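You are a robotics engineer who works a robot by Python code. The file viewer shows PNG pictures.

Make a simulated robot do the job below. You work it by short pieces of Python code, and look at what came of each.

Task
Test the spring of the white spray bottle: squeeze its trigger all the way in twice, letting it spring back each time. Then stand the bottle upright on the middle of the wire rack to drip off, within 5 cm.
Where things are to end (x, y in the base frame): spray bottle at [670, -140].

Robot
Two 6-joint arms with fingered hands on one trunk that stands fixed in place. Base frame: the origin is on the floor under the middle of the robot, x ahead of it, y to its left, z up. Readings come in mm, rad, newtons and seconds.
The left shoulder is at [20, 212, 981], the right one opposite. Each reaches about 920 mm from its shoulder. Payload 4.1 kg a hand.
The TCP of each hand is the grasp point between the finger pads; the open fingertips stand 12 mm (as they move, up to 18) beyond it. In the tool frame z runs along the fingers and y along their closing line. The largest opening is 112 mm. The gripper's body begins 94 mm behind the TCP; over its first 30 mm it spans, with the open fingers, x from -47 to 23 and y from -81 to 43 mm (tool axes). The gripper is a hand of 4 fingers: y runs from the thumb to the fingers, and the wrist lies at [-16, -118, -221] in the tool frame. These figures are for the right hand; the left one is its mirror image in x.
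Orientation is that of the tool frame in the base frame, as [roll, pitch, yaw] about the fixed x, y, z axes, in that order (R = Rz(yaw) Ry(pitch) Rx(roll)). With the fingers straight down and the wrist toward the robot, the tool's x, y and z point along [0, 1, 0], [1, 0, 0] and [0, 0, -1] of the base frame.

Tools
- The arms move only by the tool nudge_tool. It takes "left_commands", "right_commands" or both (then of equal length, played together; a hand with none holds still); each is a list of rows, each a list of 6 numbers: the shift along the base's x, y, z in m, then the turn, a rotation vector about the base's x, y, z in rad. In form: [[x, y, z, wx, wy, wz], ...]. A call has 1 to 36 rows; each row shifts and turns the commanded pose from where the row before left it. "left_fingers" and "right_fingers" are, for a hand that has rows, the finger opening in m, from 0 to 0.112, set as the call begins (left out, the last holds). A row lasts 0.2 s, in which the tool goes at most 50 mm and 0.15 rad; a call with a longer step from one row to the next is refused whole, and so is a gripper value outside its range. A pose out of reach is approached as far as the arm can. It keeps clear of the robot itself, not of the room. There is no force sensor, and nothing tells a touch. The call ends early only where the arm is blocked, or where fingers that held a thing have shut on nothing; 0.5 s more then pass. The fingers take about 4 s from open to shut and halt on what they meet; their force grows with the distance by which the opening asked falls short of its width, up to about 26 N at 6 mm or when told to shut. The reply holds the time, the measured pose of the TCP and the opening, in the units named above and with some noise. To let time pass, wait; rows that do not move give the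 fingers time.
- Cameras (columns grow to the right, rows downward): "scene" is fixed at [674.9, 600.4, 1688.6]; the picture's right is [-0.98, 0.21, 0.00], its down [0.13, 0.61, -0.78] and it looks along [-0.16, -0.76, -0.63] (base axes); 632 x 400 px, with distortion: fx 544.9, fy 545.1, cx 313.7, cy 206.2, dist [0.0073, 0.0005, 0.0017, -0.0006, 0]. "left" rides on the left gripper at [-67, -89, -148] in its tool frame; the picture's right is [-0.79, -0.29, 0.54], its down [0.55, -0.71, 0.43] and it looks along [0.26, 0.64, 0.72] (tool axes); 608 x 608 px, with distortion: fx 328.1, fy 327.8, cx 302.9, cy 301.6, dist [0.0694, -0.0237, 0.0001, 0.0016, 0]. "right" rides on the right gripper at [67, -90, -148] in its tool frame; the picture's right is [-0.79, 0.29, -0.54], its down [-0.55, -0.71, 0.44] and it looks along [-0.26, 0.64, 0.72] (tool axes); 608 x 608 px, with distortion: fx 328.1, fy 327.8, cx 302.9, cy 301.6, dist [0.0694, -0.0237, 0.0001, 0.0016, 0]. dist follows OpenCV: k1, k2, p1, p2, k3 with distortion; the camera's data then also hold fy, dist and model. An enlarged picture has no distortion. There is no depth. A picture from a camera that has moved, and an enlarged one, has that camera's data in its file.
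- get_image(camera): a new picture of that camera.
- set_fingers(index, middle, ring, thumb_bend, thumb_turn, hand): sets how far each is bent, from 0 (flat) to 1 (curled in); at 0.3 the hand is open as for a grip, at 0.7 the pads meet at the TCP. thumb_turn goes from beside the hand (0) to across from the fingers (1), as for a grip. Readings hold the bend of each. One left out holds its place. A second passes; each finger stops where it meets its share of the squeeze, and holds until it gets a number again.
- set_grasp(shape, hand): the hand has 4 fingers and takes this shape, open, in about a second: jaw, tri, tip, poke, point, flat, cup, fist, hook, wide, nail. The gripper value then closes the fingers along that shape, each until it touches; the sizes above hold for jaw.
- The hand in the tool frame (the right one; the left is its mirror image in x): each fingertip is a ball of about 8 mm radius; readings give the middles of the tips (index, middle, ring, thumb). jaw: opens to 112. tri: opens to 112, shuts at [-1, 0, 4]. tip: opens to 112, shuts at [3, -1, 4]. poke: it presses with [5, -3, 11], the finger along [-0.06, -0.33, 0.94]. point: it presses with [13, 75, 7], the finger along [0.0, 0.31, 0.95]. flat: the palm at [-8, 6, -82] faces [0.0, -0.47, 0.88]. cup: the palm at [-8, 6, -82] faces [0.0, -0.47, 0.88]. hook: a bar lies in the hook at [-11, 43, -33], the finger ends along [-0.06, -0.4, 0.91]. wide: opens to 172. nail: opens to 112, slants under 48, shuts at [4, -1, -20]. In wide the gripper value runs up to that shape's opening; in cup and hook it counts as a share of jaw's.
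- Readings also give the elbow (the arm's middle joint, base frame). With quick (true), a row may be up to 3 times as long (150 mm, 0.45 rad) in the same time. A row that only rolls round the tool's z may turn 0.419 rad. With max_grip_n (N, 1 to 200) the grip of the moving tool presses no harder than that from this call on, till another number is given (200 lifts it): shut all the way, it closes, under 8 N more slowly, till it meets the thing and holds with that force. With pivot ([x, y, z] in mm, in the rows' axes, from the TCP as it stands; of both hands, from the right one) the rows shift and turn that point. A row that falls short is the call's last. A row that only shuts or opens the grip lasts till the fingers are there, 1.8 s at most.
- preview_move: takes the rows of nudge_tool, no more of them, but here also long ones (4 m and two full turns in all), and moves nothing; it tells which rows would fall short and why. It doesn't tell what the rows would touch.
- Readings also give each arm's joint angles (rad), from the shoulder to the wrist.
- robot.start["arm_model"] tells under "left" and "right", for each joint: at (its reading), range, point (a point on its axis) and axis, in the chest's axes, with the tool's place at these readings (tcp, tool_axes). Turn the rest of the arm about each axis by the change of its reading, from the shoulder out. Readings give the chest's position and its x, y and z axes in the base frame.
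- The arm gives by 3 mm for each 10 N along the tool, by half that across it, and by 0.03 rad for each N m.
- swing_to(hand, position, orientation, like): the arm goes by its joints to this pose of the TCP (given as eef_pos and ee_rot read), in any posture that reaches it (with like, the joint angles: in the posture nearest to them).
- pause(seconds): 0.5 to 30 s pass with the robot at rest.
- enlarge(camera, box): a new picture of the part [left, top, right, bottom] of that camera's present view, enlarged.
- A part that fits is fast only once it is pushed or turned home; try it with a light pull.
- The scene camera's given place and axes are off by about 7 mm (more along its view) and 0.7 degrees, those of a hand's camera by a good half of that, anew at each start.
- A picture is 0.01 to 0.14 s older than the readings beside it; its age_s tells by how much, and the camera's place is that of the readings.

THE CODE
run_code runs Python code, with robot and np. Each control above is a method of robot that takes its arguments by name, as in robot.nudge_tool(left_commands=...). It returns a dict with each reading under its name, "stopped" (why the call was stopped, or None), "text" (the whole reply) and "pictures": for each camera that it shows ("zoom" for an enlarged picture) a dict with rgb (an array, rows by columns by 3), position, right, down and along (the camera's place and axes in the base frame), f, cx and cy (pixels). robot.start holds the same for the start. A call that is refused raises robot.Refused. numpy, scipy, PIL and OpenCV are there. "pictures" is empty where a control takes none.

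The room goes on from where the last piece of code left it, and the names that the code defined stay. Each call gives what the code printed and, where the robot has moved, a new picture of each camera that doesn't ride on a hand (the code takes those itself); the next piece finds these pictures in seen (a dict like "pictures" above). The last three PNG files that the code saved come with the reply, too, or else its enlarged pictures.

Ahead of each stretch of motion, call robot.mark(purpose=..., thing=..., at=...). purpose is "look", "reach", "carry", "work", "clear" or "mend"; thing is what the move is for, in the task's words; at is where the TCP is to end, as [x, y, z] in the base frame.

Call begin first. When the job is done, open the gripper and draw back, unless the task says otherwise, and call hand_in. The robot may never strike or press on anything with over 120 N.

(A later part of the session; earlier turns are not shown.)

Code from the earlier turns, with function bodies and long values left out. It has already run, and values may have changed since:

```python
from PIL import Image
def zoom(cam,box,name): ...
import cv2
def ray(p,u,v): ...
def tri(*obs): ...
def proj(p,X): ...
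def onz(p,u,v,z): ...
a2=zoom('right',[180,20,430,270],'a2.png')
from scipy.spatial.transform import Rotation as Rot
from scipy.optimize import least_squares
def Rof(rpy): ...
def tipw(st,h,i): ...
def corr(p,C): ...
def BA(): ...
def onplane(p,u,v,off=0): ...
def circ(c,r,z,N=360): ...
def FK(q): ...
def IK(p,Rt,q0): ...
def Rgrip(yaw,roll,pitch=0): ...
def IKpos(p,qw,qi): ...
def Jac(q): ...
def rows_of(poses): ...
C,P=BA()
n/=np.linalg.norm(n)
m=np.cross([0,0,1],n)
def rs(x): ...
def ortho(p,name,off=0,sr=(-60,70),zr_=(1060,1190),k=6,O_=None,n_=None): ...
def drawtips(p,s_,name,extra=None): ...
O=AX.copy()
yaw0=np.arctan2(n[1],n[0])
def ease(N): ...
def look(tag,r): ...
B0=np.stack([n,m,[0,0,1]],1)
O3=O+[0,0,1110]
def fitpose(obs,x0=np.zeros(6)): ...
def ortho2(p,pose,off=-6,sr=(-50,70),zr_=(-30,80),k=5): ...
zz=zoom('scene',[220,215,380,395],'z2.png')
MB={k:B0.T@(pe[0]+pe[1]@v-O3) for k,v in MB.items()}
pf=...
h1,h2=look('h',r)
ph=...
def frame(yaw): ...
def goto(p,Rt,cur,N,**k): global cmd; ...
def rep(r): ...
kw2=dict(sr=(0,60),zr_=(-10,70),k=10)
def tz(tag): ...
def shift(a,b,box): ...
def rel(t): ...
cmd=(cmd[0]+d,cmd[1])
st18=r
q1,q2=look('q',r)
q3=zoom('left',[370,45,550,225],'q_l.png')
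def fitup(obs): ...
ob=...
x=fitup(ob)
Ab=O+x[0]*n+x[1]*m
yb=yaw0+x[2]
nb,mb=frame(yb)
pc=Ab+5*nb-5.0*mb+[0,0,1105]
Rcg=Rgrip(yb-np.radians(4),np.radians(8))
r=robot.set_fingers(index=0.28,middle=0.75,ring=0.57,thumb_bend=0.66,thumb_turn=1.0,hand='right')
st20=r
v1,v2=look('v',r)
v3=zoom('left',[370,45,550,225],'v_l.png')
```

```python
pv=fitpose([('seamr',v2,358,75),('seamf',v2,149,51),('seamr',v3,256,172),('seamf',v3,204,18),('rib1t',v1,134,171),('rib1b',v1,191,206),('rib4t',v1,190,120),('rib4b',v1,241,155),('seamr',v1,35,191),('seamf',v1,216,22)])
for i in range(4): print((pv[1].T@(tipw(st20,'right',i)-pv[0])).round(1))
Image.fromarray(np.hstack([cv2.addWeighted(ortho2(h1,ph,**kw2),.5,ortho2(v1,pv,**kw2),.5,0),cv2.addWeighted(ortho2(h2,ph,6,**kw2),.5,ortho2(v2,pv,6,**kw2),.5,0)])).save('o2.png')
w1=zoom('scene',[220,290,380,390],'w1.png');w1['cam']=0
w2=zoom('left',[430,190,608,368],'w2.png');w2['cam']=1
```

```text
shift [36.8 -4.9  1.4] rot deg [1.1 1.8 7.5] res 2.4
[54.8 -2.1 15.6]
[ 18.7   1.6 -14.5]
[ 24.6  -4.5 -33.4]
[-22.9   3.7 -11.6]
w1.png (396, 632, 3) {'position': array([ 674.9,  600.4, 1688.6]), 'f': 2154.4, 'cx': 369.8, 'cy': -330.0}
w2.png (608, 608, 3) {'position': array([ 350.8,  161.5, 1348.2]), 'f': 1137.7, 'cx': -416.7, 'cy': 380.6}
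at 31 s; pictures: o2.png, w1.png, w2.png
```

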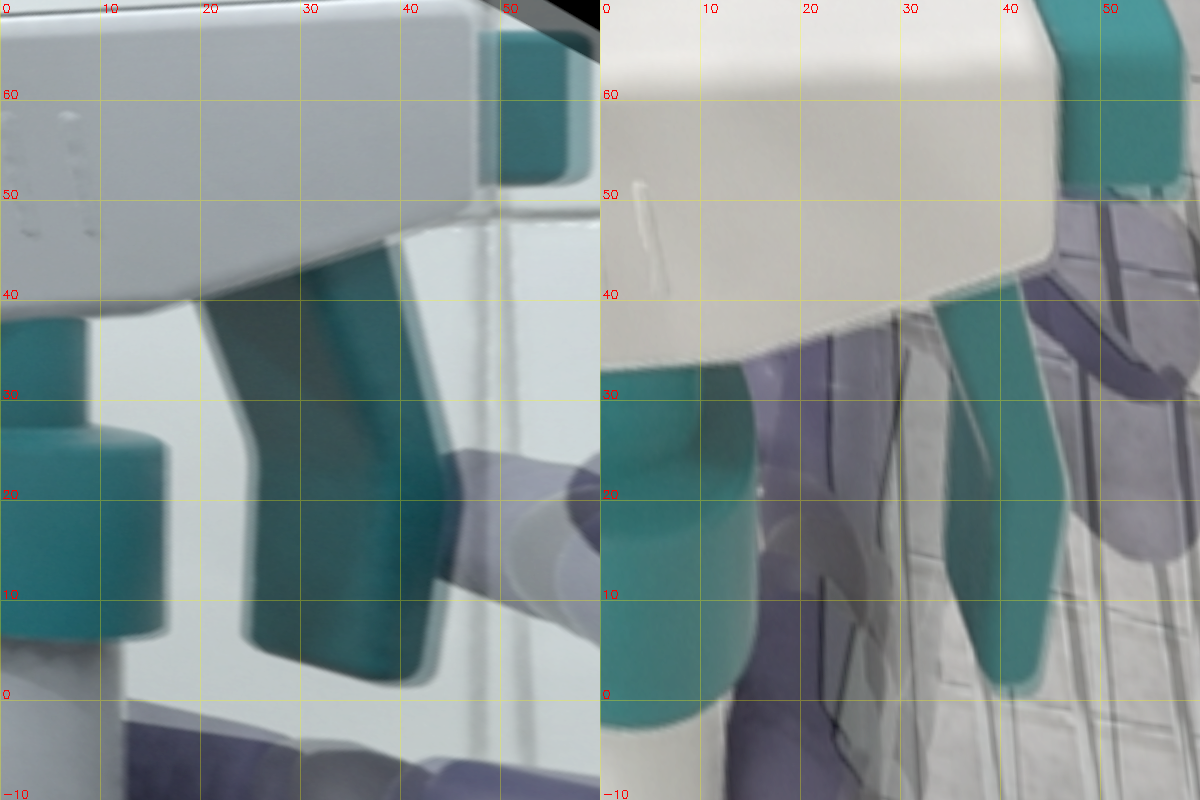

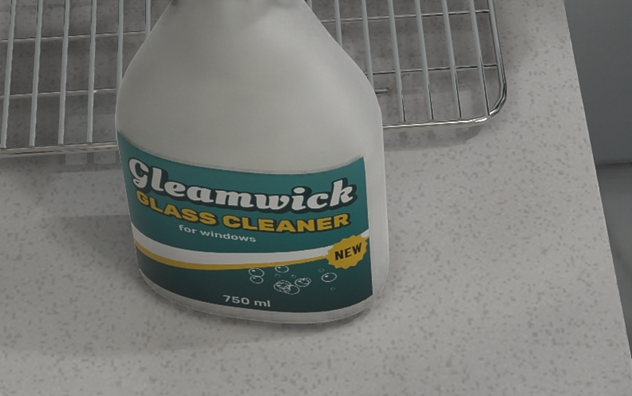

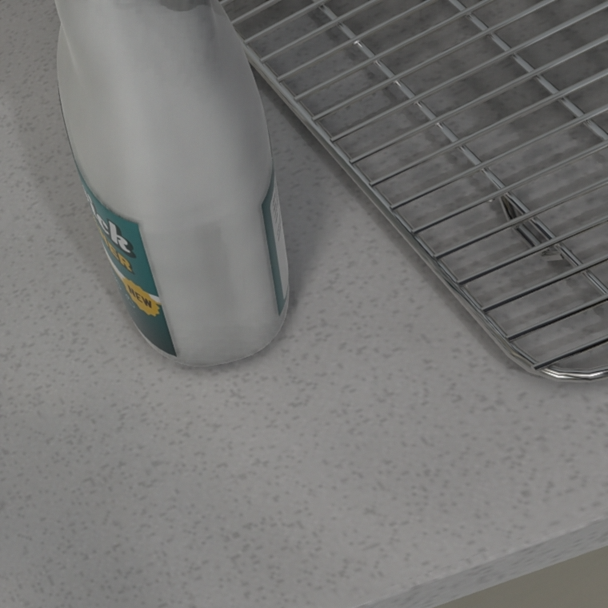

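```python
def topview(p,z,xr,yr,k=2):
    xs=np.arange(xr[0],xr[1],1/k);ys=np.arange(yr[0],yr[1],1/k)
    G=np.stack(list(np.meshgrid(xs,ys))+[np.full((len(ys),len(xs)),z)],-1)
    uv=proj(corr(p,C),G.reshape(-1,3)).reshape(len(ys),len(xs),2).astype(np.float32)
    return cv2.remap(p['rgb'],uv[...,0],uv[...,1],cv2.INTER_LINEAR)
def hp(im):
    g=im.astype(np.float32).mean(2);return cv2.GaussianBlur(g,(0,0),1)-cv2.GaussianBlur(g,(0,0),6)
def sweep(a,b,xr,yr,zs_,mg=8):
    for z in zs_:
        A=hp(topview(a,z,xr,yr));Bm=hp(topview(b,z,xr,yr))
        R_=cv2.matchTemplate(Bm,A[mg:-mg,mg:-mg],cv2.TM_CCOEFF_NORMED);_,mx,_,loc=cv2.minMaxLoc(R_)
        print(z,round(mx,2),(np.array(loc)-mg)/2,end=' | ')
    print()
sweep(w1,w2,(485,535),(35,110),range(903,915,2))
sweep(w1,w2,(495,560),(-45,12),range(920,932,2))
w3=zoom('scene',[115,220,275,340],'w3.png');w3['cam']=0
w4=zoom('left',[450,20,608,200],'w4.png');w4['cam']=1
sweep(w3,w4,(700,800),(-130,-25),range(920,932,2))
sweep(w3,a2,(760,860),(-150,-30),range(920,932,2))
Image.fromarray(np.hstack([topview(w1,926,(485,570),(-50,40),6),topview(w2,926,(485,570),(-50,40),6)])).save('o1.png')
```

```text
903 0.88 [4.  3.5] | 905 0.94 [3.  2.5] | 907 0.95 [2.  1.5] | 909 0.95 [1. 1.] | 911 0.94 [0. 0.] | 913 0.97 [-1.5 -1. ] | 
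920 0.12 [-2.  -0.5] | 922 0.14 [-2.5  4. ] | 924 0.15 [-3.5  3.5] | 926 0.13 [-4.   2.5] | 928 0.13 [1.5 4. ] | 930 0.14 [0. 3.] | 
w3.png (396, 632, 3) {'position': array([ 674.9,  600.4, 1688.6]), 'f': 1799.5, 'cx': 707.1, 'cy': -45.1}
w4.png (608, 608, 3) {'position': array([ 350.8,  161.5, 1348.2]), 'f': 1154.0, 'cx': -431.4, 'cy': 950.1}
920 0.04 [-4.   3.5] | 922 0.09 [ 4. -4.] | 924 0.18 [4.  0.5] | 926 0.18 [ 2.  -0.5] | 928 0.18 [ 0.5 -1. ] | 930 0.18 [-1.  -1.5] | 
920 0.22 [ 4. -4.] | 922 0.55 [4.  2.5] | 924 0.64 [2.5 0.5] | 926 0.66 [ 1. -1.] | 928 0.67 [-1. -3.] | 930 0.64 [-3. -4.] |
at 31 s; pictures: w3.png, w4.png, o1.png
```

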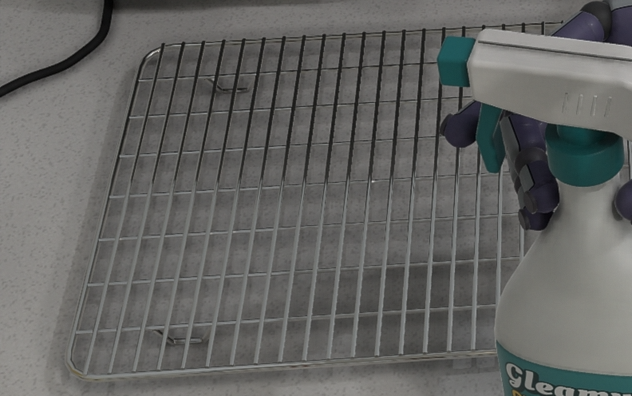

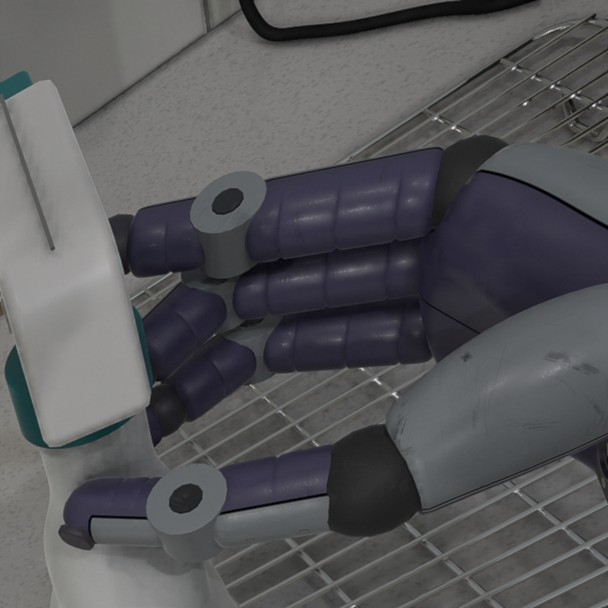

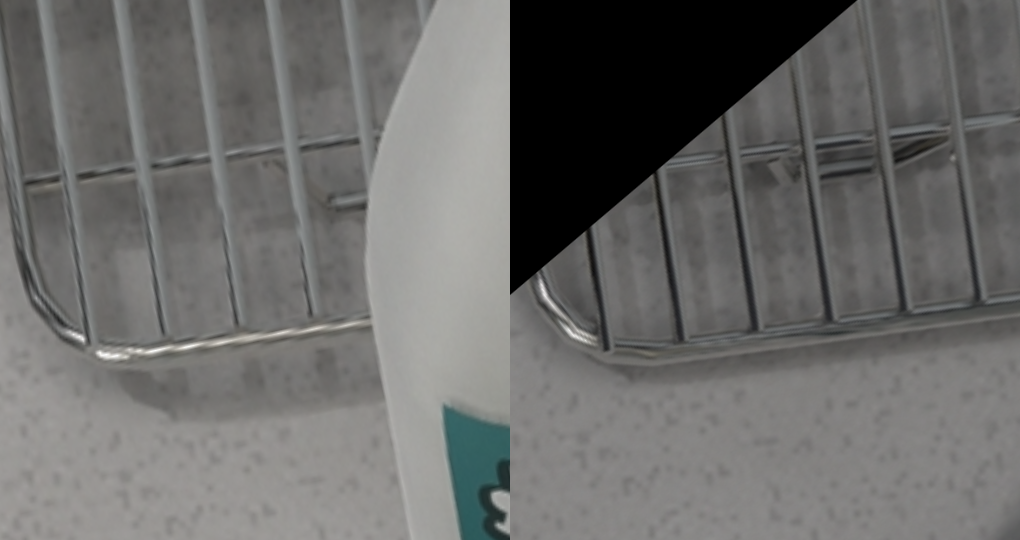

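```python
robot.mark(purpose='carry',thing='white spray bottle',at=[663,-140,1122])
cur=np.array(st20['right_eef_pos'])
r=goto(cur+[0,0,45],cmd[1],cur,5)
rep(r);st21=r
x1,x2=look('x',r)
x3=zoom('scene',[200,195,380,385],'x_s2.png');x3['cam']=0
```

```text
{'stopped': None, 't': 32.0, 'right_eef_pos': [605.7, 50.9, 1148.7], 'right_ee_rot': [1.579, -1.428, 2.674], 'right_finger_gap': 66.0, 'right_shape': 'fingers', 'right_bend': [0.27, 0.57, 0.55, 0.69, 1.0], 'right_fingertips': [[11.7, 68.0, 2.2], [-11.2, 24.8, 4.9], [-30.8, 28.6, -0.2], [0.9, -12.7, 4.1]]}
index [  70.1   -7.6 1170. ]
middle [  30.9   -2.3 1141.1]
ring [  37.    -7.8 1122.3]
thumb [  -7.9   -0.4 1147.8]
x_r.png (608, 608, 3) {'position': array([ 451.1,  -39.3, 1202. ]), 'f': 839.4, 'cx': 399.0, 'cy': 220.5}
x_s.png (396, 632, 3) {'position': array([ 674.9,  600.4, 1688.6]), 'f': 2398.8, 'cx': 459.6, 'cy': 36.1}
x_s2.png (396, 632, 3) {'position': array([ 674.9,  600.4, 1688.6]), 'f': 1137.8, 'cx': 365.3, 'cy': 23.4}
at 32 s; pictures: scene, x_r.png, x_s.png, x_s2.png
```

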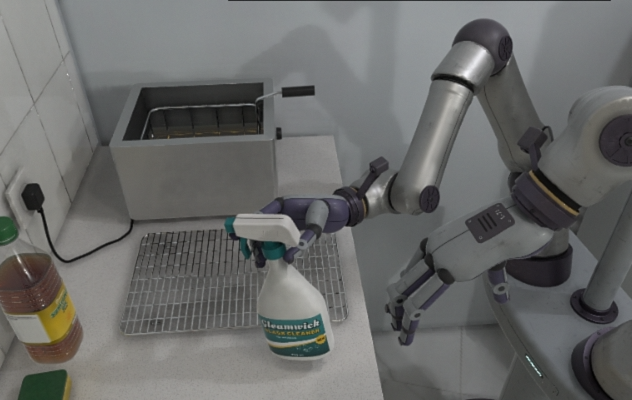

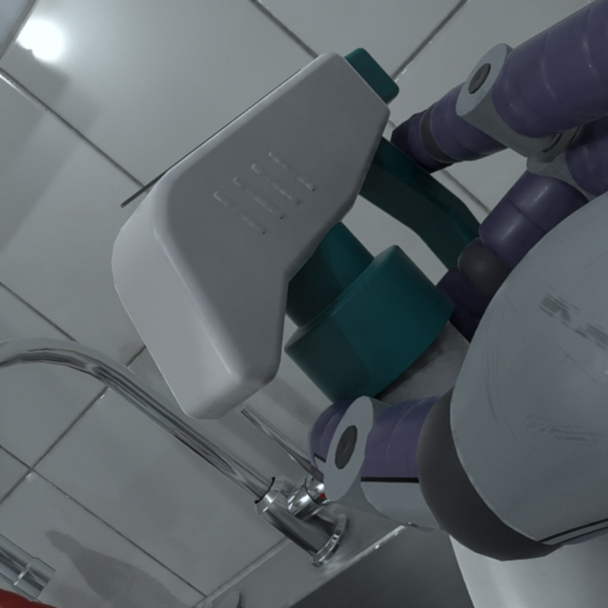

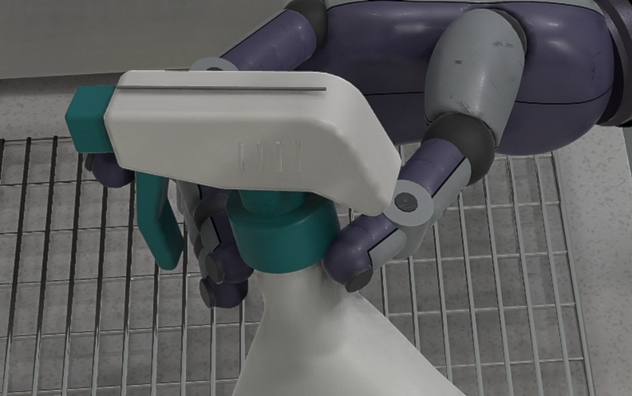

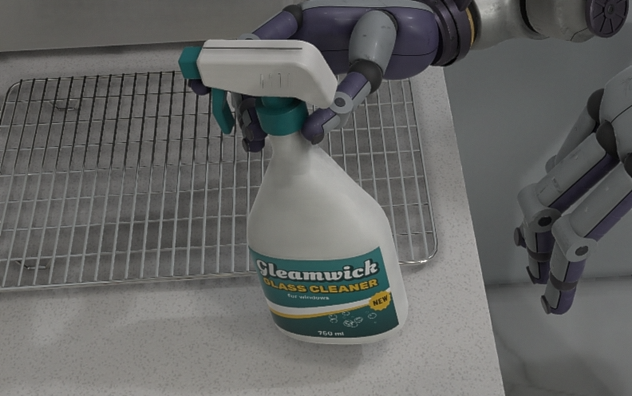

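```python
x4=zoom('left',[340,0,520,180],'x_l.png');x4['cam']=1
px=fitpose([('seamr',x2,326,89),('seamf',x2,117,88),('rib1t',x1,216,193),('rib1b',x1,264,232),('rib4t',x1,270,151),('rib4b',x1,314,189),('seamr',x1,122,205)])
for i in range(4): print((px[1].T@(tipw(st21,'right',i)-px[0])).round(1))
def base(pose): 
    t=np.linspace(0,2*np.pi,24);pts=np.stack([48*np.cos(t),28*np.sin(t),np.full(24,-199.)],1)@pose[1].T+pose[0];return pts
b=base(px);print(b.mean(0).round(1),b[:,2].min())
Image.fromarray(np.hstack([ortho2(x1,px),ortho2(x2,px,6)])).save('o2.png')
im=x3['rgb'].copy();cv2.polylines(im,[proj(corr(x3,C),b).round().astype(np.int32)],True,(255,0,0),1);Image.fromarray(im).save('o1.png')
```

```text
x_l.png (608, 608, 3) {'position': array([ 350.9,  161.5, 1348.2]), 'f': 1141.7, 'cx': -122.7, 'cy': 1013.9}
shift [37.4 -3.5 31.9] rot deg [1.4 9.4 7.2] res 5.0
[51.3 -3.7 36.9]
[17.2  0.5  2. ]
[ 26.3  -5.6 -15.4]
[-22.1   2.5   2.3]
[589.9  67.5 945.3] 937.8907292638602
at 32 s; pictures: x_l.png, o2.png, o1.png
```

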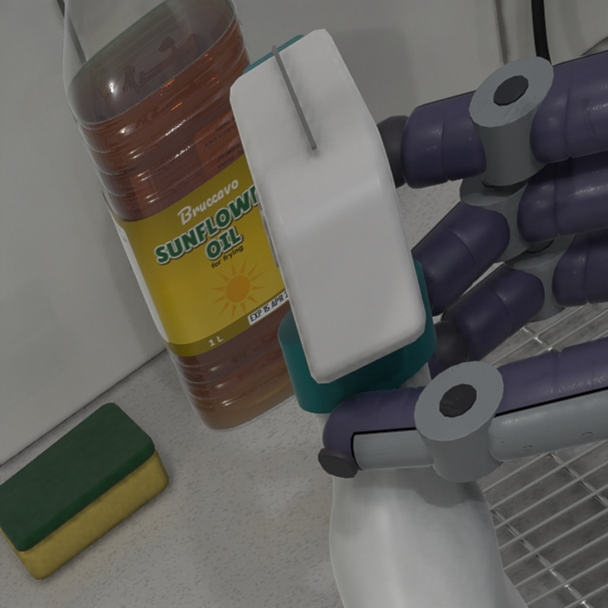

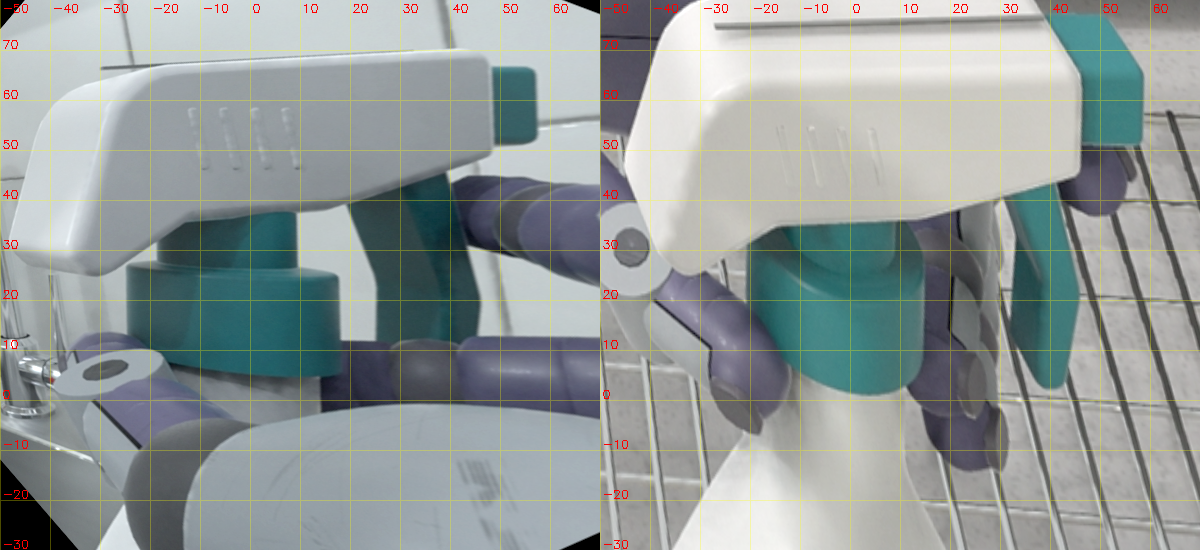

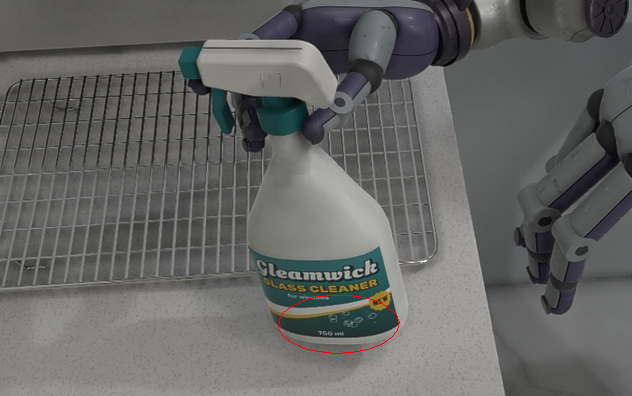

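```python
cur=np.array(st21['right_eef_pos'])
c0=px[0]+px[1]@[0,0,2.1]
c1_=np.array([669,-141,1130.5+10])
N=16;E=ease(N);poses=[]
for s_ in E:
    a=min(1,s_*1.6);a=a*(2-a)
    Rr=Rot.from_rotvec([0,0,np.radians(-18)*s_]).as_matrix()@Rot.from_rotvec(-mb*np.radians(9.6)*a).as_matrix()
    c=c0+(c1_-c0)*s_+[0,0,22*np.sin(np.pi*s_**0.8)]
    poses.append((c+Rr@(cur-c0),Rr@cmd[1]))
rows=rows_of(poses);print(np.round([p[0] for p in poses]).T)
pr=robot.preview_move(right_commands=rows)['text'];print(pr)
if pr.startswith('every row'):
    robot.mark(purpose='carry',thing='white spray bottle',at=[float(v) for v in poses[-1][0]-[0,0,10]])
    r=robot.nudge_tool(right_commands=rows);cmd=(cmd[0]+poses[-1][0]-cur,poses[-1][1])
    Ab=np.array([669,-141,0.]);yb=yb-np.radians(18);nb,mb=frame(yb)
    rep(r);st22=r
    y1,y2=look('y',r)
    y3=zoom('scene',[130,130,330,320],'y_s2.png');y3['cam']=0
```

```text
[[ 606.  607.  609.  612.  615.  619.  623.  628.  632.  637.  641.  646.  650.  653.  656.  658.  660.]
 [  51.   46.   38.   28.   16.    3.  -12.  -27.  -43.  -58.  -74.  -88. -102. -114. -124. -131. -136.]
 [1149. 1152. 1156. 1160. 1163. 1166. 1168. 1168. 1167. 1165. 1162. 1158. 1154. 1151. 1148. 1145. 1144.]]
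every row is in reach
right fingertips at the last pose, as now bent (base frame): [[705.0, -178.0, 1176.0], [684.0, -151.0, 1141.0], [687.0, -162.0, 1123.0], [654.0, -125.0, 1141.0]]
{'stopped': None, 't': 35.7, 'right_eef_pos': [660.8, -135.6, 1145.0], 'right_ee_rot': [1.526, -1.26, 2.416], 'right_finger_gap': 68.4, 'right_shape': 'fingers', 'right_bend': [0.27, 0.64, 0.57, 0.64, 1.0], 'right_fingertips': [[12.4, 66.7, 2.4], [-11.3, 16.2, 2.6], [-31.3, 25.7, 0.7], [2.3, -14.8, 2.4]]}
index [  50.    -3.  1177.2]
middle [   9.3    0.3 1139.2]
ring [  24.3   -2.3 1123.1]
thumb [ -24.4    2.2 1142.7]
y_r.png (608, 608, 3) {'position': array([ 480.8, -170.3, 1181.4]), 'f': 840.0, 'cx': 394.1, 'cy': 210.5}
y_s.png (396, 632, 3) {'position': array([ 674.9,  600.4, 1688.6]), 'f': 2394.4, 'cx': 687.9, 'cy': 348.2}
y_s2.png (396, 632, 3) {'position': array([ 674.9,  600.4, 1688.6]), 'f': 1135.8, 'cx': 490.1, 'cy': 158.9}
at 36 s; pictures: scene, y_r.png, y_s.png, y_s2.png
```

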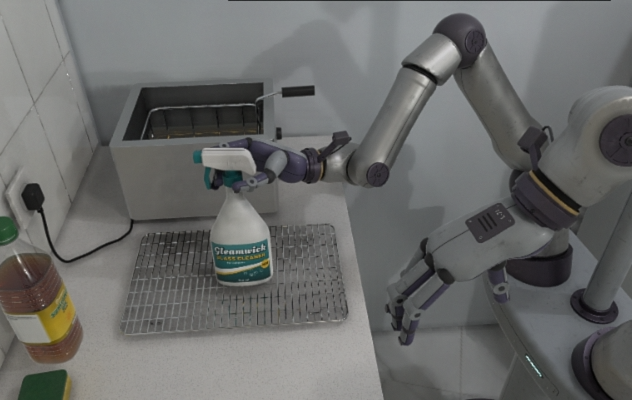

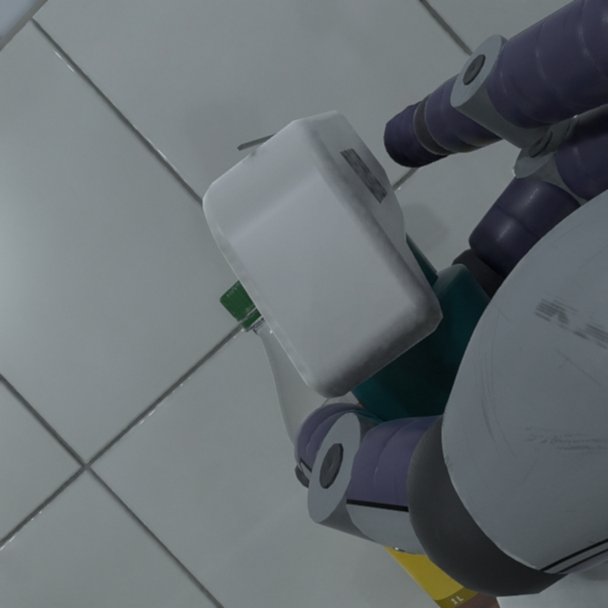

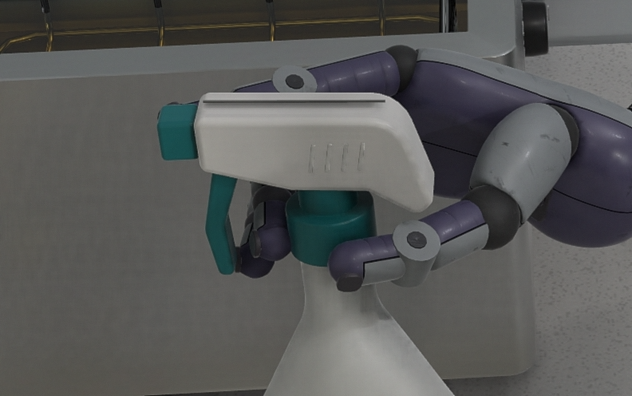

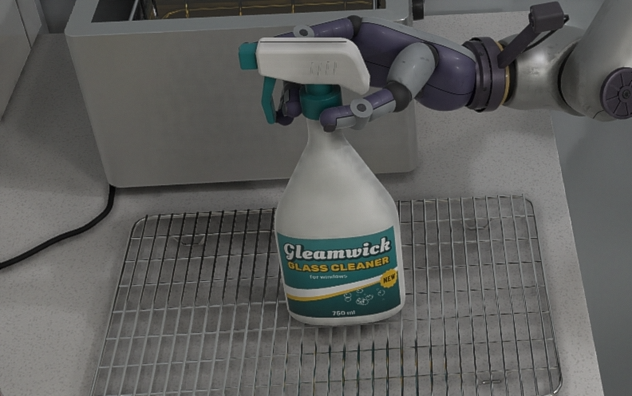

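```python
y4=zoom('left',[480,0,608,128],'y_l.png');y4['cam']=1
g=robot.get_image(camera='left')['pictures']['left'];g['cam']=1;YL=g;Image.fromarray(g['rgb']).save('yl.png')
g=robot.get_image(camera='right')['pictures']['right'];g['cam']=2;YR=g;Image.fromarray(g['rgb']).save('yr.png')
for k in('rib1t','rib1b','rib4t','rib4b'):
    MB[k+'L']=(B0.T@(P[k]-O3))*[1,-1,1]
py=fitpose([('seamr',y2,385,101),('seamf',y2,203,101),('seamr',y1,239,148),('rib1tL',y2,363,144),('rib4tL',y2,313,146),('rib1t',y1,341,152),('rib1b',y1,381,202)],np.array([170,-140,20,0,0,.2]))
print(py[0],py[1].round(3))
for i in range(4): print((py[1].T@(tipw(st22,'right',i)-py[0])).round(1))
```

```text
y_l.png (608, 608, 3) {'position': array([ 350.6,  161.5, 1348.3]), 'f': 1628.8, 'cx': -834.9, 'cy': 1430.1}
shift [ 169.5 -159.3   18.5] rot deg [ 1.7  3.8 20.1] res 5.9
[ 652.82493993 -150.98489421 1128.48105872] [[ 0.985  0.167  0.053]
 [-0.165  0.985 -0.049]
 [-0.06   0.04   0.997]]
[ 52.6 -13.7  52.6]
[21.7  8.5 11.7]
[34.2 -2.1 -3.3]
[-6.3 27.4 12.8]
at 36 s; pictures: y_l.png, yl.png, yr.png
```

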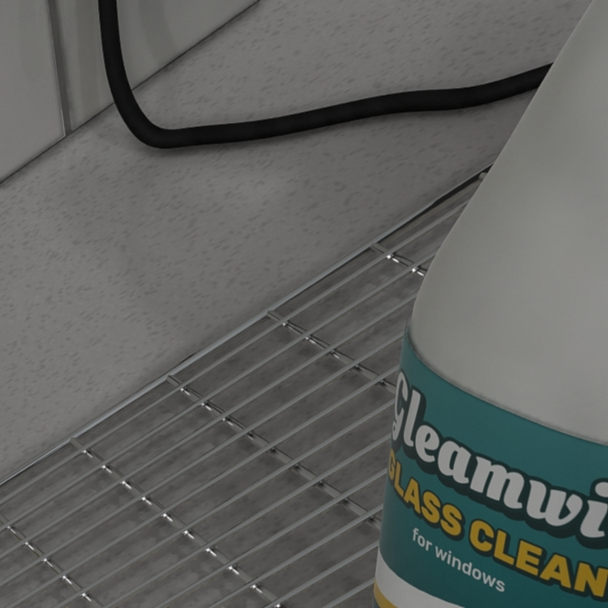

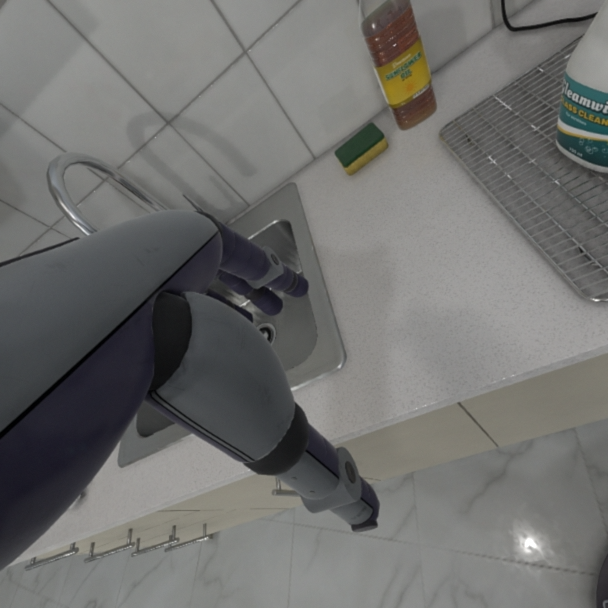

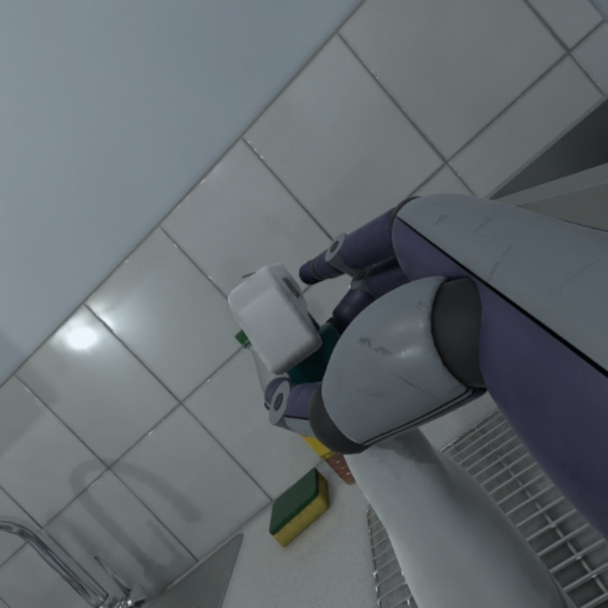

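```python
y5=zoom('scene',[195,225,295,295],'y5.png');y5['cam']=0
y6=zoom('left',[498,65,608,175],'y6.png');y6['cam']=1
y7=zoom('right',[320,400,560,608],'y7.png');y7['cam']=2
```

```text
y5.png (396, 632, 3) {'position': array([ 674.9,  600.4, 1688.6]), 'f': 3083.4, 'cx': 704.4, 'cy': -106.0}
y6.png (608, 608, 3) {'position': array([ 350.6,  161.5, 1348.3]), 'f': 1879.4, 'cx': -1064.4, 'cy': 1301.4}
y7.png (608, 608, 3) {'position': array([ 480.8, -170.3, 1181.4]), 'f': 862.0, 'cx': -42.2, 'cy': -168.4}
at 36 s; pictures: y5.png, y6.png, y7.png
```

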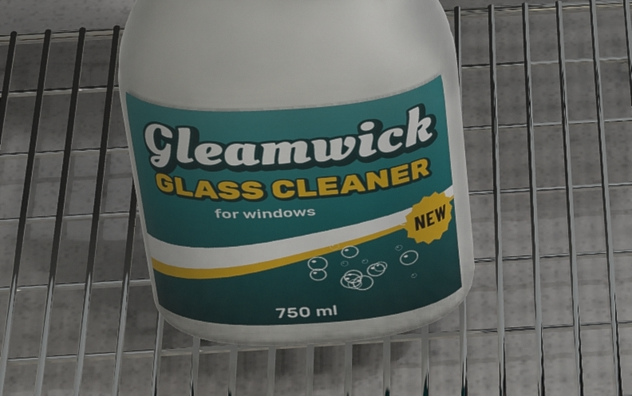

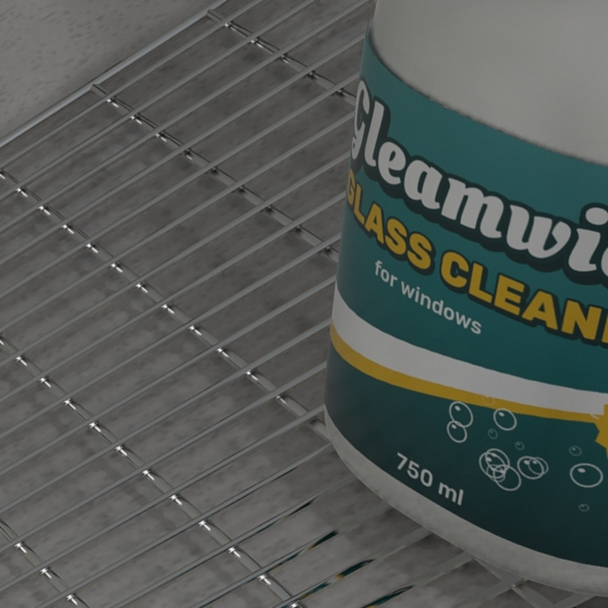

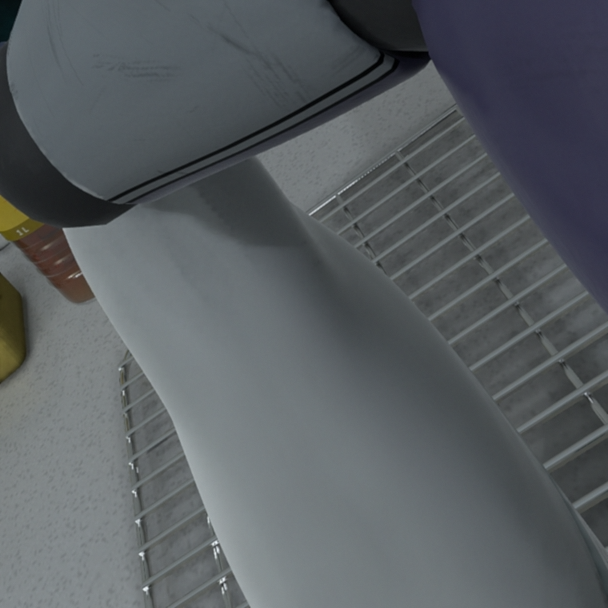

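```python
LAB={'zero':[(y5,303,312),(y6,427,478)],'bub':[(y5,409,258),(y6,586,475)],'idot':[(y5,376,124),(y6,598,204)],'f':[(y5,217,213),(y6,378,269)],'bub2':[(y5,317,263),(y6,460,414)]}
LX={k:tri(*[(corr(p,C),u,v) for p,u,v in o]) for k,o in LAB.items()}
zz['cam']=0
im=cv2.resize(zz['rgb'][230:380,220:400],None,fx=5,fy=5,interpolation=cv2.INTER_CUBIC)
for k,(X,e) in LX.items():
    b=py[1].T@(X-py[0]);uv=proj(corr(zz,C),pf[0]+pf[1]@b)[0];print(k,X,e,b.round(1),uv.round(1))
    cv2.circle(im,(int((uv[0]-220+.5)*5),int((uv[1]-230+.5)*5)),4,(255,0,0),-1)
Image.fromarray(im).save('o1.png')
Image.fromarray(ortho2(y2,py,6)).save('o2.png')
```

```text
zero [ 662.1 -105.1  943.4] [0.5, 0.5] [  12.7   39.4 -186.4] [279.6 351.6]
bub [ 626.5 -108.6  959. ] [1.0, 1.0] [ -22.7   30.6 -172.5] [329.4 342.9]
idot [ 632.6 -109.6 1020.4] [1.9, 1.9] [ -20.2   33.1 -110.9] [323.1 292.6]
f [ 684.5 -111.2  986.9] [1.2, 1.2] [  33.2   38.9 -141.5] [249.6 307. ]
bub2 [ 655.7 -106.3  963.9] [0.2, 0.2] [   5.4   38.  -166.2] [288.6 336.3]
at 36 s; pictures: o1.png, o2.png
```

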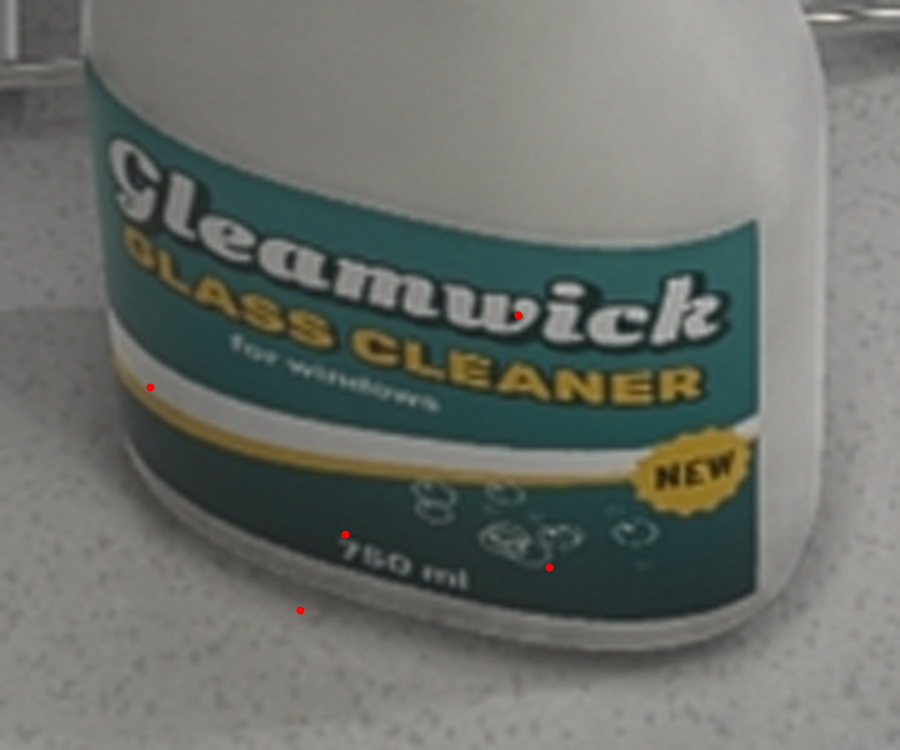

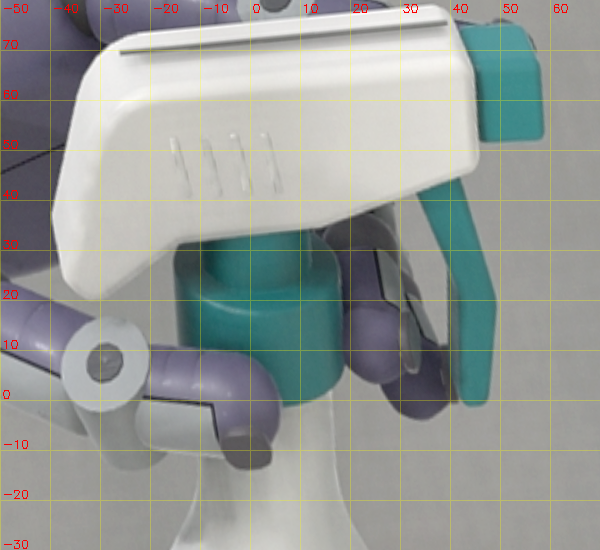

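```python
REF={k:(220+u/5-.5,230+v/5-.5) for k,(u,v) in {'zero':(402,567),'bub':(633,533),'idot':(563,293),'f':(238,345),'bub2':(435,493)}.items()}
def fitfull(obs,LX):
    def f(x):
        Rb=B0@Rot.from_euler('xyz',x[3:]).as_matrix();ob=x[:3]
        r=[(proj(corr(p,C),ob+Rb@MB[k])[0]-[u,v])/3 for k,p,u,v in obs]
        r+=[(proj(corr(zz,C),pf[0]+pf[1]@(Rb.T@(X-ob)))[0]-REF[k])/1.5 for k,(X,e) in LX.items()]
        return np.concatenate(r)
    s=least_squares(f,[*py[0],0,0,.35],x_scale=[1,1,1,.01,.01,.01]);print(s.x[:3].round(1),np.degrees(s.x[3:]).round(1),np.abs(s.fun).max().round(1))
    return s.x[:3],B0@Rot.from_euler('xyz',s.x[3:]).as_matrix()
py=fitfull([('seamr',y2,385,101),('seamf',y2,203,101),('seamr',y1,239,148),('rib1tL',y2,363,144),('rib4tL',y2,313,146),('rib1t',y1,341,152),('rib1b',y1,381,202)],LX)
b=base(py);print(b.mean(0).round(1),b[:,2].min(),b[:,2].max())
for i in range(4): print((py[1].T@(tipw(st22,'right',i)-py[0])).round(1))
Rh=Rof(st22['right_ee_rot']);th=np.array(st22['right_eef_pos'])
for nm,v in(('axis',[0,0,12]),('trig tip rear R',[38,-6,2]),('trig tip rear L',[38,6,2]),('knee rear R',[38,-6,23]),('knee front R',[46,-6,21]),('rear R',[-37,-12,30]),('rear L',[-37,12,30]),('nozzle R',[56,-9,55]),('shroud nose R',[45,-13,52])):
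    print(nm,(Rh.T@(py[0]+py[1]@v-th)).round(1))
Image.fromarray(ortho2(y2,py,6)).save('o2.png')
```

```text
[ 656.7 -147.2 1129.8] [ 4.8  0.2 25.1] 2.1
[ 659.2 -130.6  931.5] 929.1962167891946 933.8935826286076
[ 50.3 -20.5  49.5]
[19.4  2.7  9.3]
[30.1 -9.5 -5.9]
[-6.8 24.1 10.9]
axis [ -4.7   4.6 -12. ]
trig tip rear R [-25.   32.2   8. ]
trig tip rear L [-21.8  25.3  17.3]
knee rear R [-5.4 39.8  7. ]
knee front R [-9.3 44.9 12.2]
rear R [ 18.1  -9.1 -45.6]
rear L [ 24.5 -23.  -27.1]
nozzle R [19.2 66.1 14.6]
shroud nose R [18.  59.3  4.7]
at 36 s; pictures: o2.png
```

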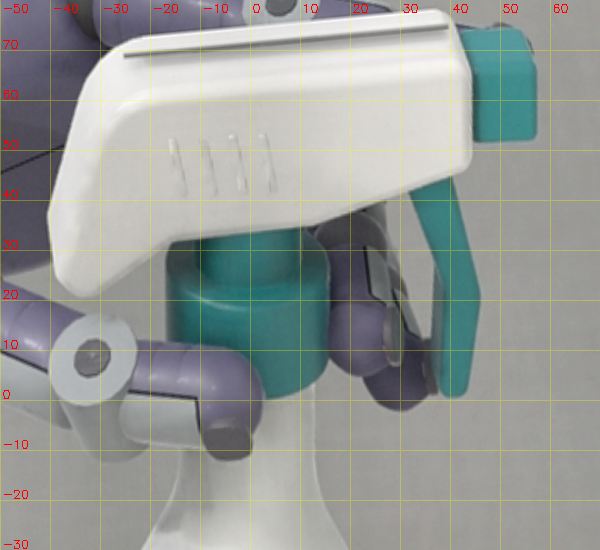

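```python
up=py[1][:,2];ax_=np.cross(up,[0,0,1]);ang=np.arcsin(np.linalg.norm(ax_));ax_/=np.linalg.norm(ax_)
Rr=Rot.from_rotvec(ax_*ang*0.95).as_matrix();piv=b[np.argmin(b[:,2])]
cur=np.array(st22['right_eef_pos']);tgt=piv+Rr@(cur-piv)-[0,0,2];print(tgt-cur)
robot.mark(purpose='carry',thing='white spray bottle',at=[float(v) for v in tgt])
r=goto(tgt,Rr@cmd[1],cur,5)
rep(r);st23=r
A1,A2=look('A',r)
A3=zoom('scene',[195,225,295,295],'A3.png');A3['cam']=0
```

```text
[ 0.51306382 17.1408525  -4.50300004]
{'stopped': None, 't': 37.2, 'right_eef_pos': [660.5, -119.3, 1141.6], 'right_ee_rot': [1.688, -1.202, 2.252], 'right_finger_gap': 58.4, 'right_shape': 'fingers', 'right_bend': [0.3, 0.67, 0.55, 0.64, 1.0], 'right_fingertips': [[12.4, 63.7, 3.5], [-11.4, 13.3, 2.3], [-31.7, 28.6, 1.1], [1.7, -9.0, 0.2]]}
index [  34.7   11.8 1175.8]
middle [  -3.9   11.8 1135.6]
ring [  17.4    8.4 1122.2]
thumb [ -29.5   11.8 1140. ]
A_r.png (608, 608, 3) {'position': array([ 481.9, -148.7, 1178.6]), 'f': 839.8, 'cx': 396.5, 'cy': 218.1}
A_s.png (396, 632, 3) {'position': array([ 674.9,  600.4, 1688.6]), 'f': 2396.7, 'cx': 683.9, 'cy': 313.0}
A3.png (396, 632, 3) {'position': array([ 674.9,  600.4, 1688.6]), 'f': 3083.4, 'cx': 704.4, 'cy': -106.0}
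at 37 s; pictures: scene, A_r.png, A_s.png, A3.png
```

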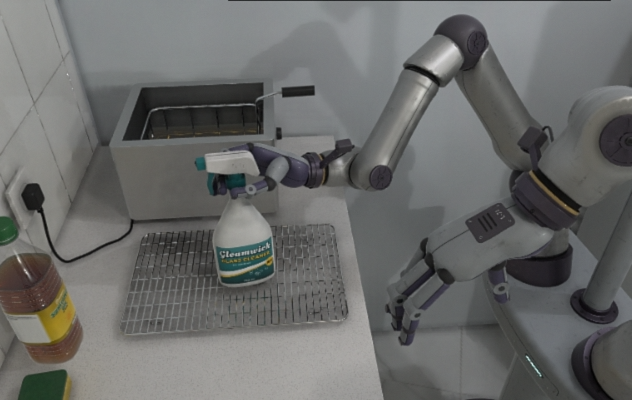

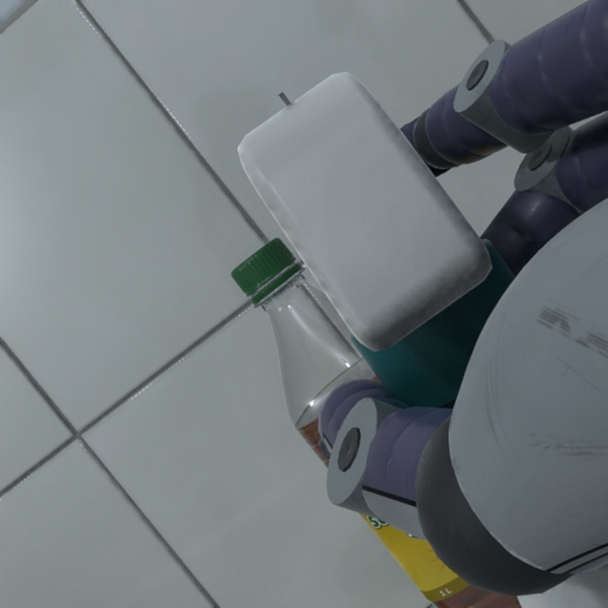

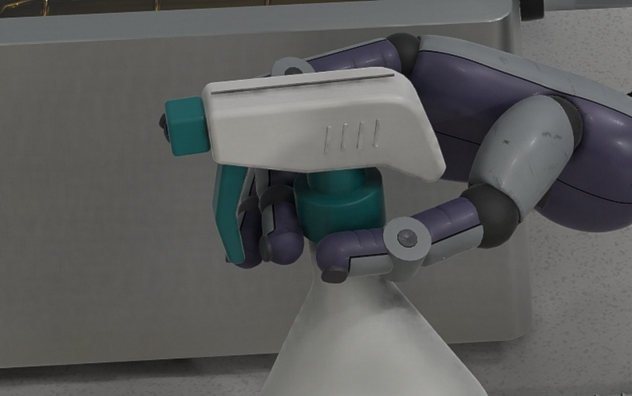

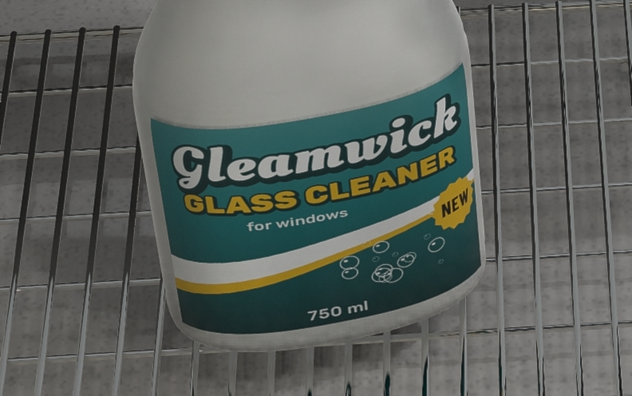

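```python
A4=zoom('left',[498,65,608,175],'A4.png');A4['cam']=1
A5=zoom('scene',[130,130,330,320],'A5.png');A5['cam']=0
```

```text
A4.png (608, 608, 3) {'position': array([ 350.7,  161.6, 1348.2]), 'f': 1879.4, 'cx': -1064.4, 'cy': 1301.4}
A5.png (396, 632, 3) {'position': array([ 674.9,  600.4, 1688.6]), 'f': 1135.8, 'cx': 490.1, 'cy': 158.9}
at 37 s; pictures: A4.png, A5.png
```

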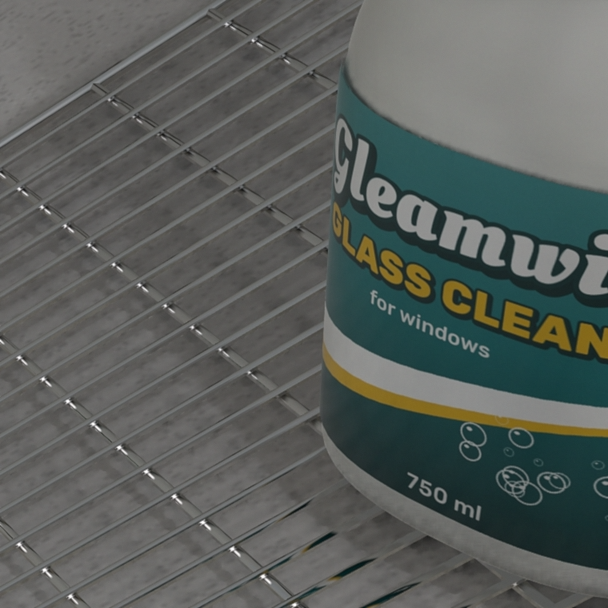

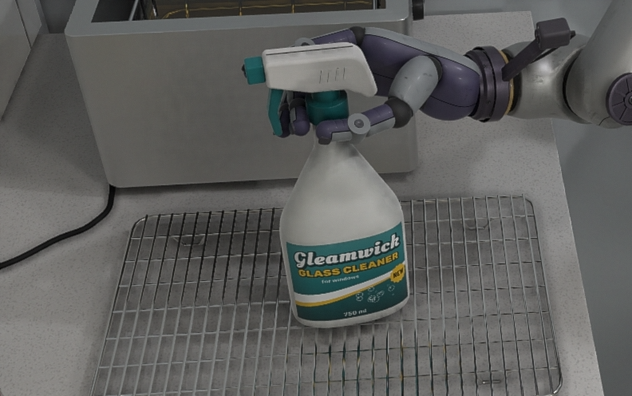

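```python
LAB2={'zero':[(A3,336,311),(A4,441,496)],'idot':[(A3,405,119),(A4,602,233)],'f':[(A3,249,227),(A4,374,298)],'bub2':[(A3,349,263),(A4,473,434)]}
LX2={k:tri(*[(corr(p,C),u,v) for p,u,v in o]) for k,o in LAB2.items()};print(LX2)
pA=fitfull([('seamr',A2,394,75),('seamf',A2,211,93),('seamr',A1,281,94),('rib1tL',A2,377,121),('rib4tL',A2,327,128)],LX2)
b=base(pA);print(b.mean(0).round(1),b[:,2].min(),b[:,2].max(),pA[1].round(3))
for i in range(4): print((pA[1].T@(tipw(st23,'right',i)-pA[0])).round(1))
Rh=Rof(st23['right_ee_rot']);th=np.array(st23['right_eef_pos'])
print((pA[1].T@Rh).round(2))
for nm,v in(('axis',[0,0,12]),('trig tip rear R',[38,-6,2]),('trig tip rear L',[38,6,2]),('knee rear R',[38,-6,23]),('knee front R',[46,-6,21]),('rear R',[-37,-12,30]),('rear L',[-37,12,30]),('nozzle R',[56,-9,55]),('shroud nose R',[45,-13,52])):
    print(nm,(Rh.T@(pA[0]+pA[1]@v-th)).round(1),proj(corr(A1,C),pA[0]+pA[1]@v).round(),proj(corr(A2,C),pA[0]+pA[1]@v).round())
Image.fromarray(ortho2(A2,pA,6)).save('o2.png');drawtips(A2,st23,'d3.png')
```

```text
{'zero': (array([651.8, -99.3, 948.1]), [0.1, 0.1]), 'idot': (array([ 623.7, -102.9, 1024.9]), [0.4, 0.4]), 'f': (array([ 675.4, -102.2,  988.9]), [0.1, 0.1]), 'bub2': (array([ 645.9, -100.5,  967.9]), [0.0, 0.0])}
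[ 652.7 -137.2 1129.1] [ 2.3 -0.  32.1] 1.3
[ 654.4 -129.2  930.3] 929.1533769727621 931.3807997358326 [[ 0.999 -0.043  0.002]
 [ 0.043  0.998 -0.04 ]
 [ 0.     0.04   0.999]]
[ 49.6 -17.5  47.4]
[21.2  7.1  6.2]
[ 34.6 -10.4  -6.5]
[ 2.5 24.7  9.9]
[[-0.21  0.65  0.73]
 [ 0.33 -0.66  0.68]
 [ 0.92  0.38 -0.07]]
axis [ -3.9   6.5 -18.5] [[461. 347.]] [[340. 212.]]
trig tip rear R [-23.2  31.1   6. ] [[487. 338.]] [[241. 241.]]
trig tip rear L [-19.3  23.2  14.1] [[446. 367.]] [[244. 259.]]
knee rear R [-3.8 39.2  4.5] [[436. 267.]] [[233. 195.]]
knee front R [-7.4 43.6 10.5] [[437. 271.]] [[213. 202.]]
rear R [ 16.7  -2.6 -54.9] [[486. 247.]] [[428. 140.]]
rear L [ 24.6 -18.4 -38.7] [[355. 342.]] [[439. 174.]]
nozzle R [20.8 65.1 13.5] [[367. 154.]] [[171. 125.]]
shroud nose R [19.1 59.5  2.9] [[387. 152.]] [[202. 122.]]
at 37 s; pictures: o2.png, d3.png
```

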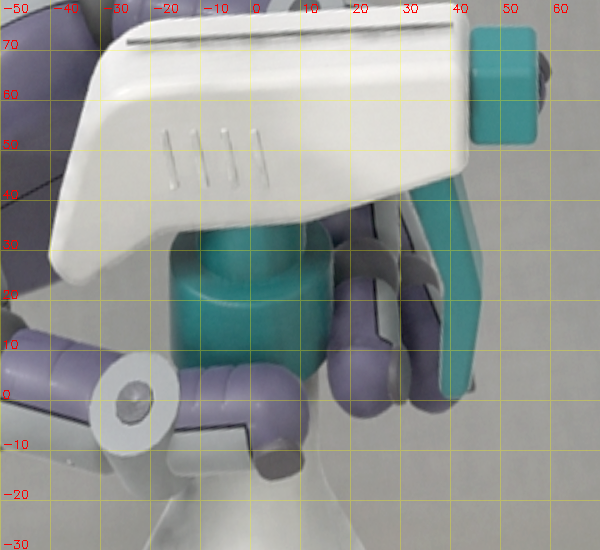

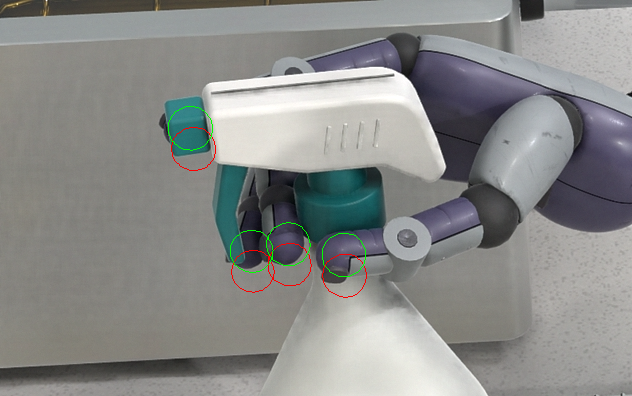

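```python
robot.mark(purpose='clear',thing='white spray bottle',at=[505,-165,1185])
r=robot.set_fingers(index=0.27,middle=0.625,ring=0.55,thumb_bend=0.3,thumb_turn=0.97,hand='right')
rep(r);st24=r
B1,B2=look('B',r)
B3=zoom('scene',[195,225,295,295],'B3.png');B3['cam']=0
B4=robot.enlarge(camera='left',box=[498,65,608,175])['pictures']['zoom'];B4['cam']=1
Image.fromarray(np.hstack([np.pad(B3['rgb'],((0,212),(0,0),(0,0))),B4['rgb']])).save('B3.png')
```

```text
{'stopped': None, 't': 38.5, 'right_eef_pos': [661.0, -119.3, 1139.3], 'right_ee_rot': [1.705, -1.208, 2.242], 'right_finger_gap': 117.7, 'right_shape': 'fingers', 'right_bend': [0.27, 0.62, 0.55, 0.3, 0.94], 'right_fingertips': [[11.2, 67.2, 2.0], [-10.7, 18.8, 4.0], [-31.7, 28.6, 1.1], [5.3, -64.1, 2.5]]}
index [  38.9   10.9 1173.3]
middle [   1.4   13.7 1135.7]
ring [  17.7    8.9 1119.7]
thumb [ -81.8   17.2 1121.6]
B_r.png (608, 608, 3) {'position': array([ 481.6, -150.2, 1178.6]), 'f': 839.8, 'cx': 396.5, 'cy': 213.0}
B_s.png (396, 632, 3) {'position': array([ 674.9,  600.4, 1688.6]), 'f': 2396.7, 'cx': 683.9, 'cy': 308.6}
B3.png (396, 632, 3) {'position': array([ 674.9,  600.4, 1688.6]), 'f': 3083.4, 'cx': 704.4, 'cy': -106.0}
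at 38 s; pictures: scene, B_r.png, B_s.png, B3.png
```

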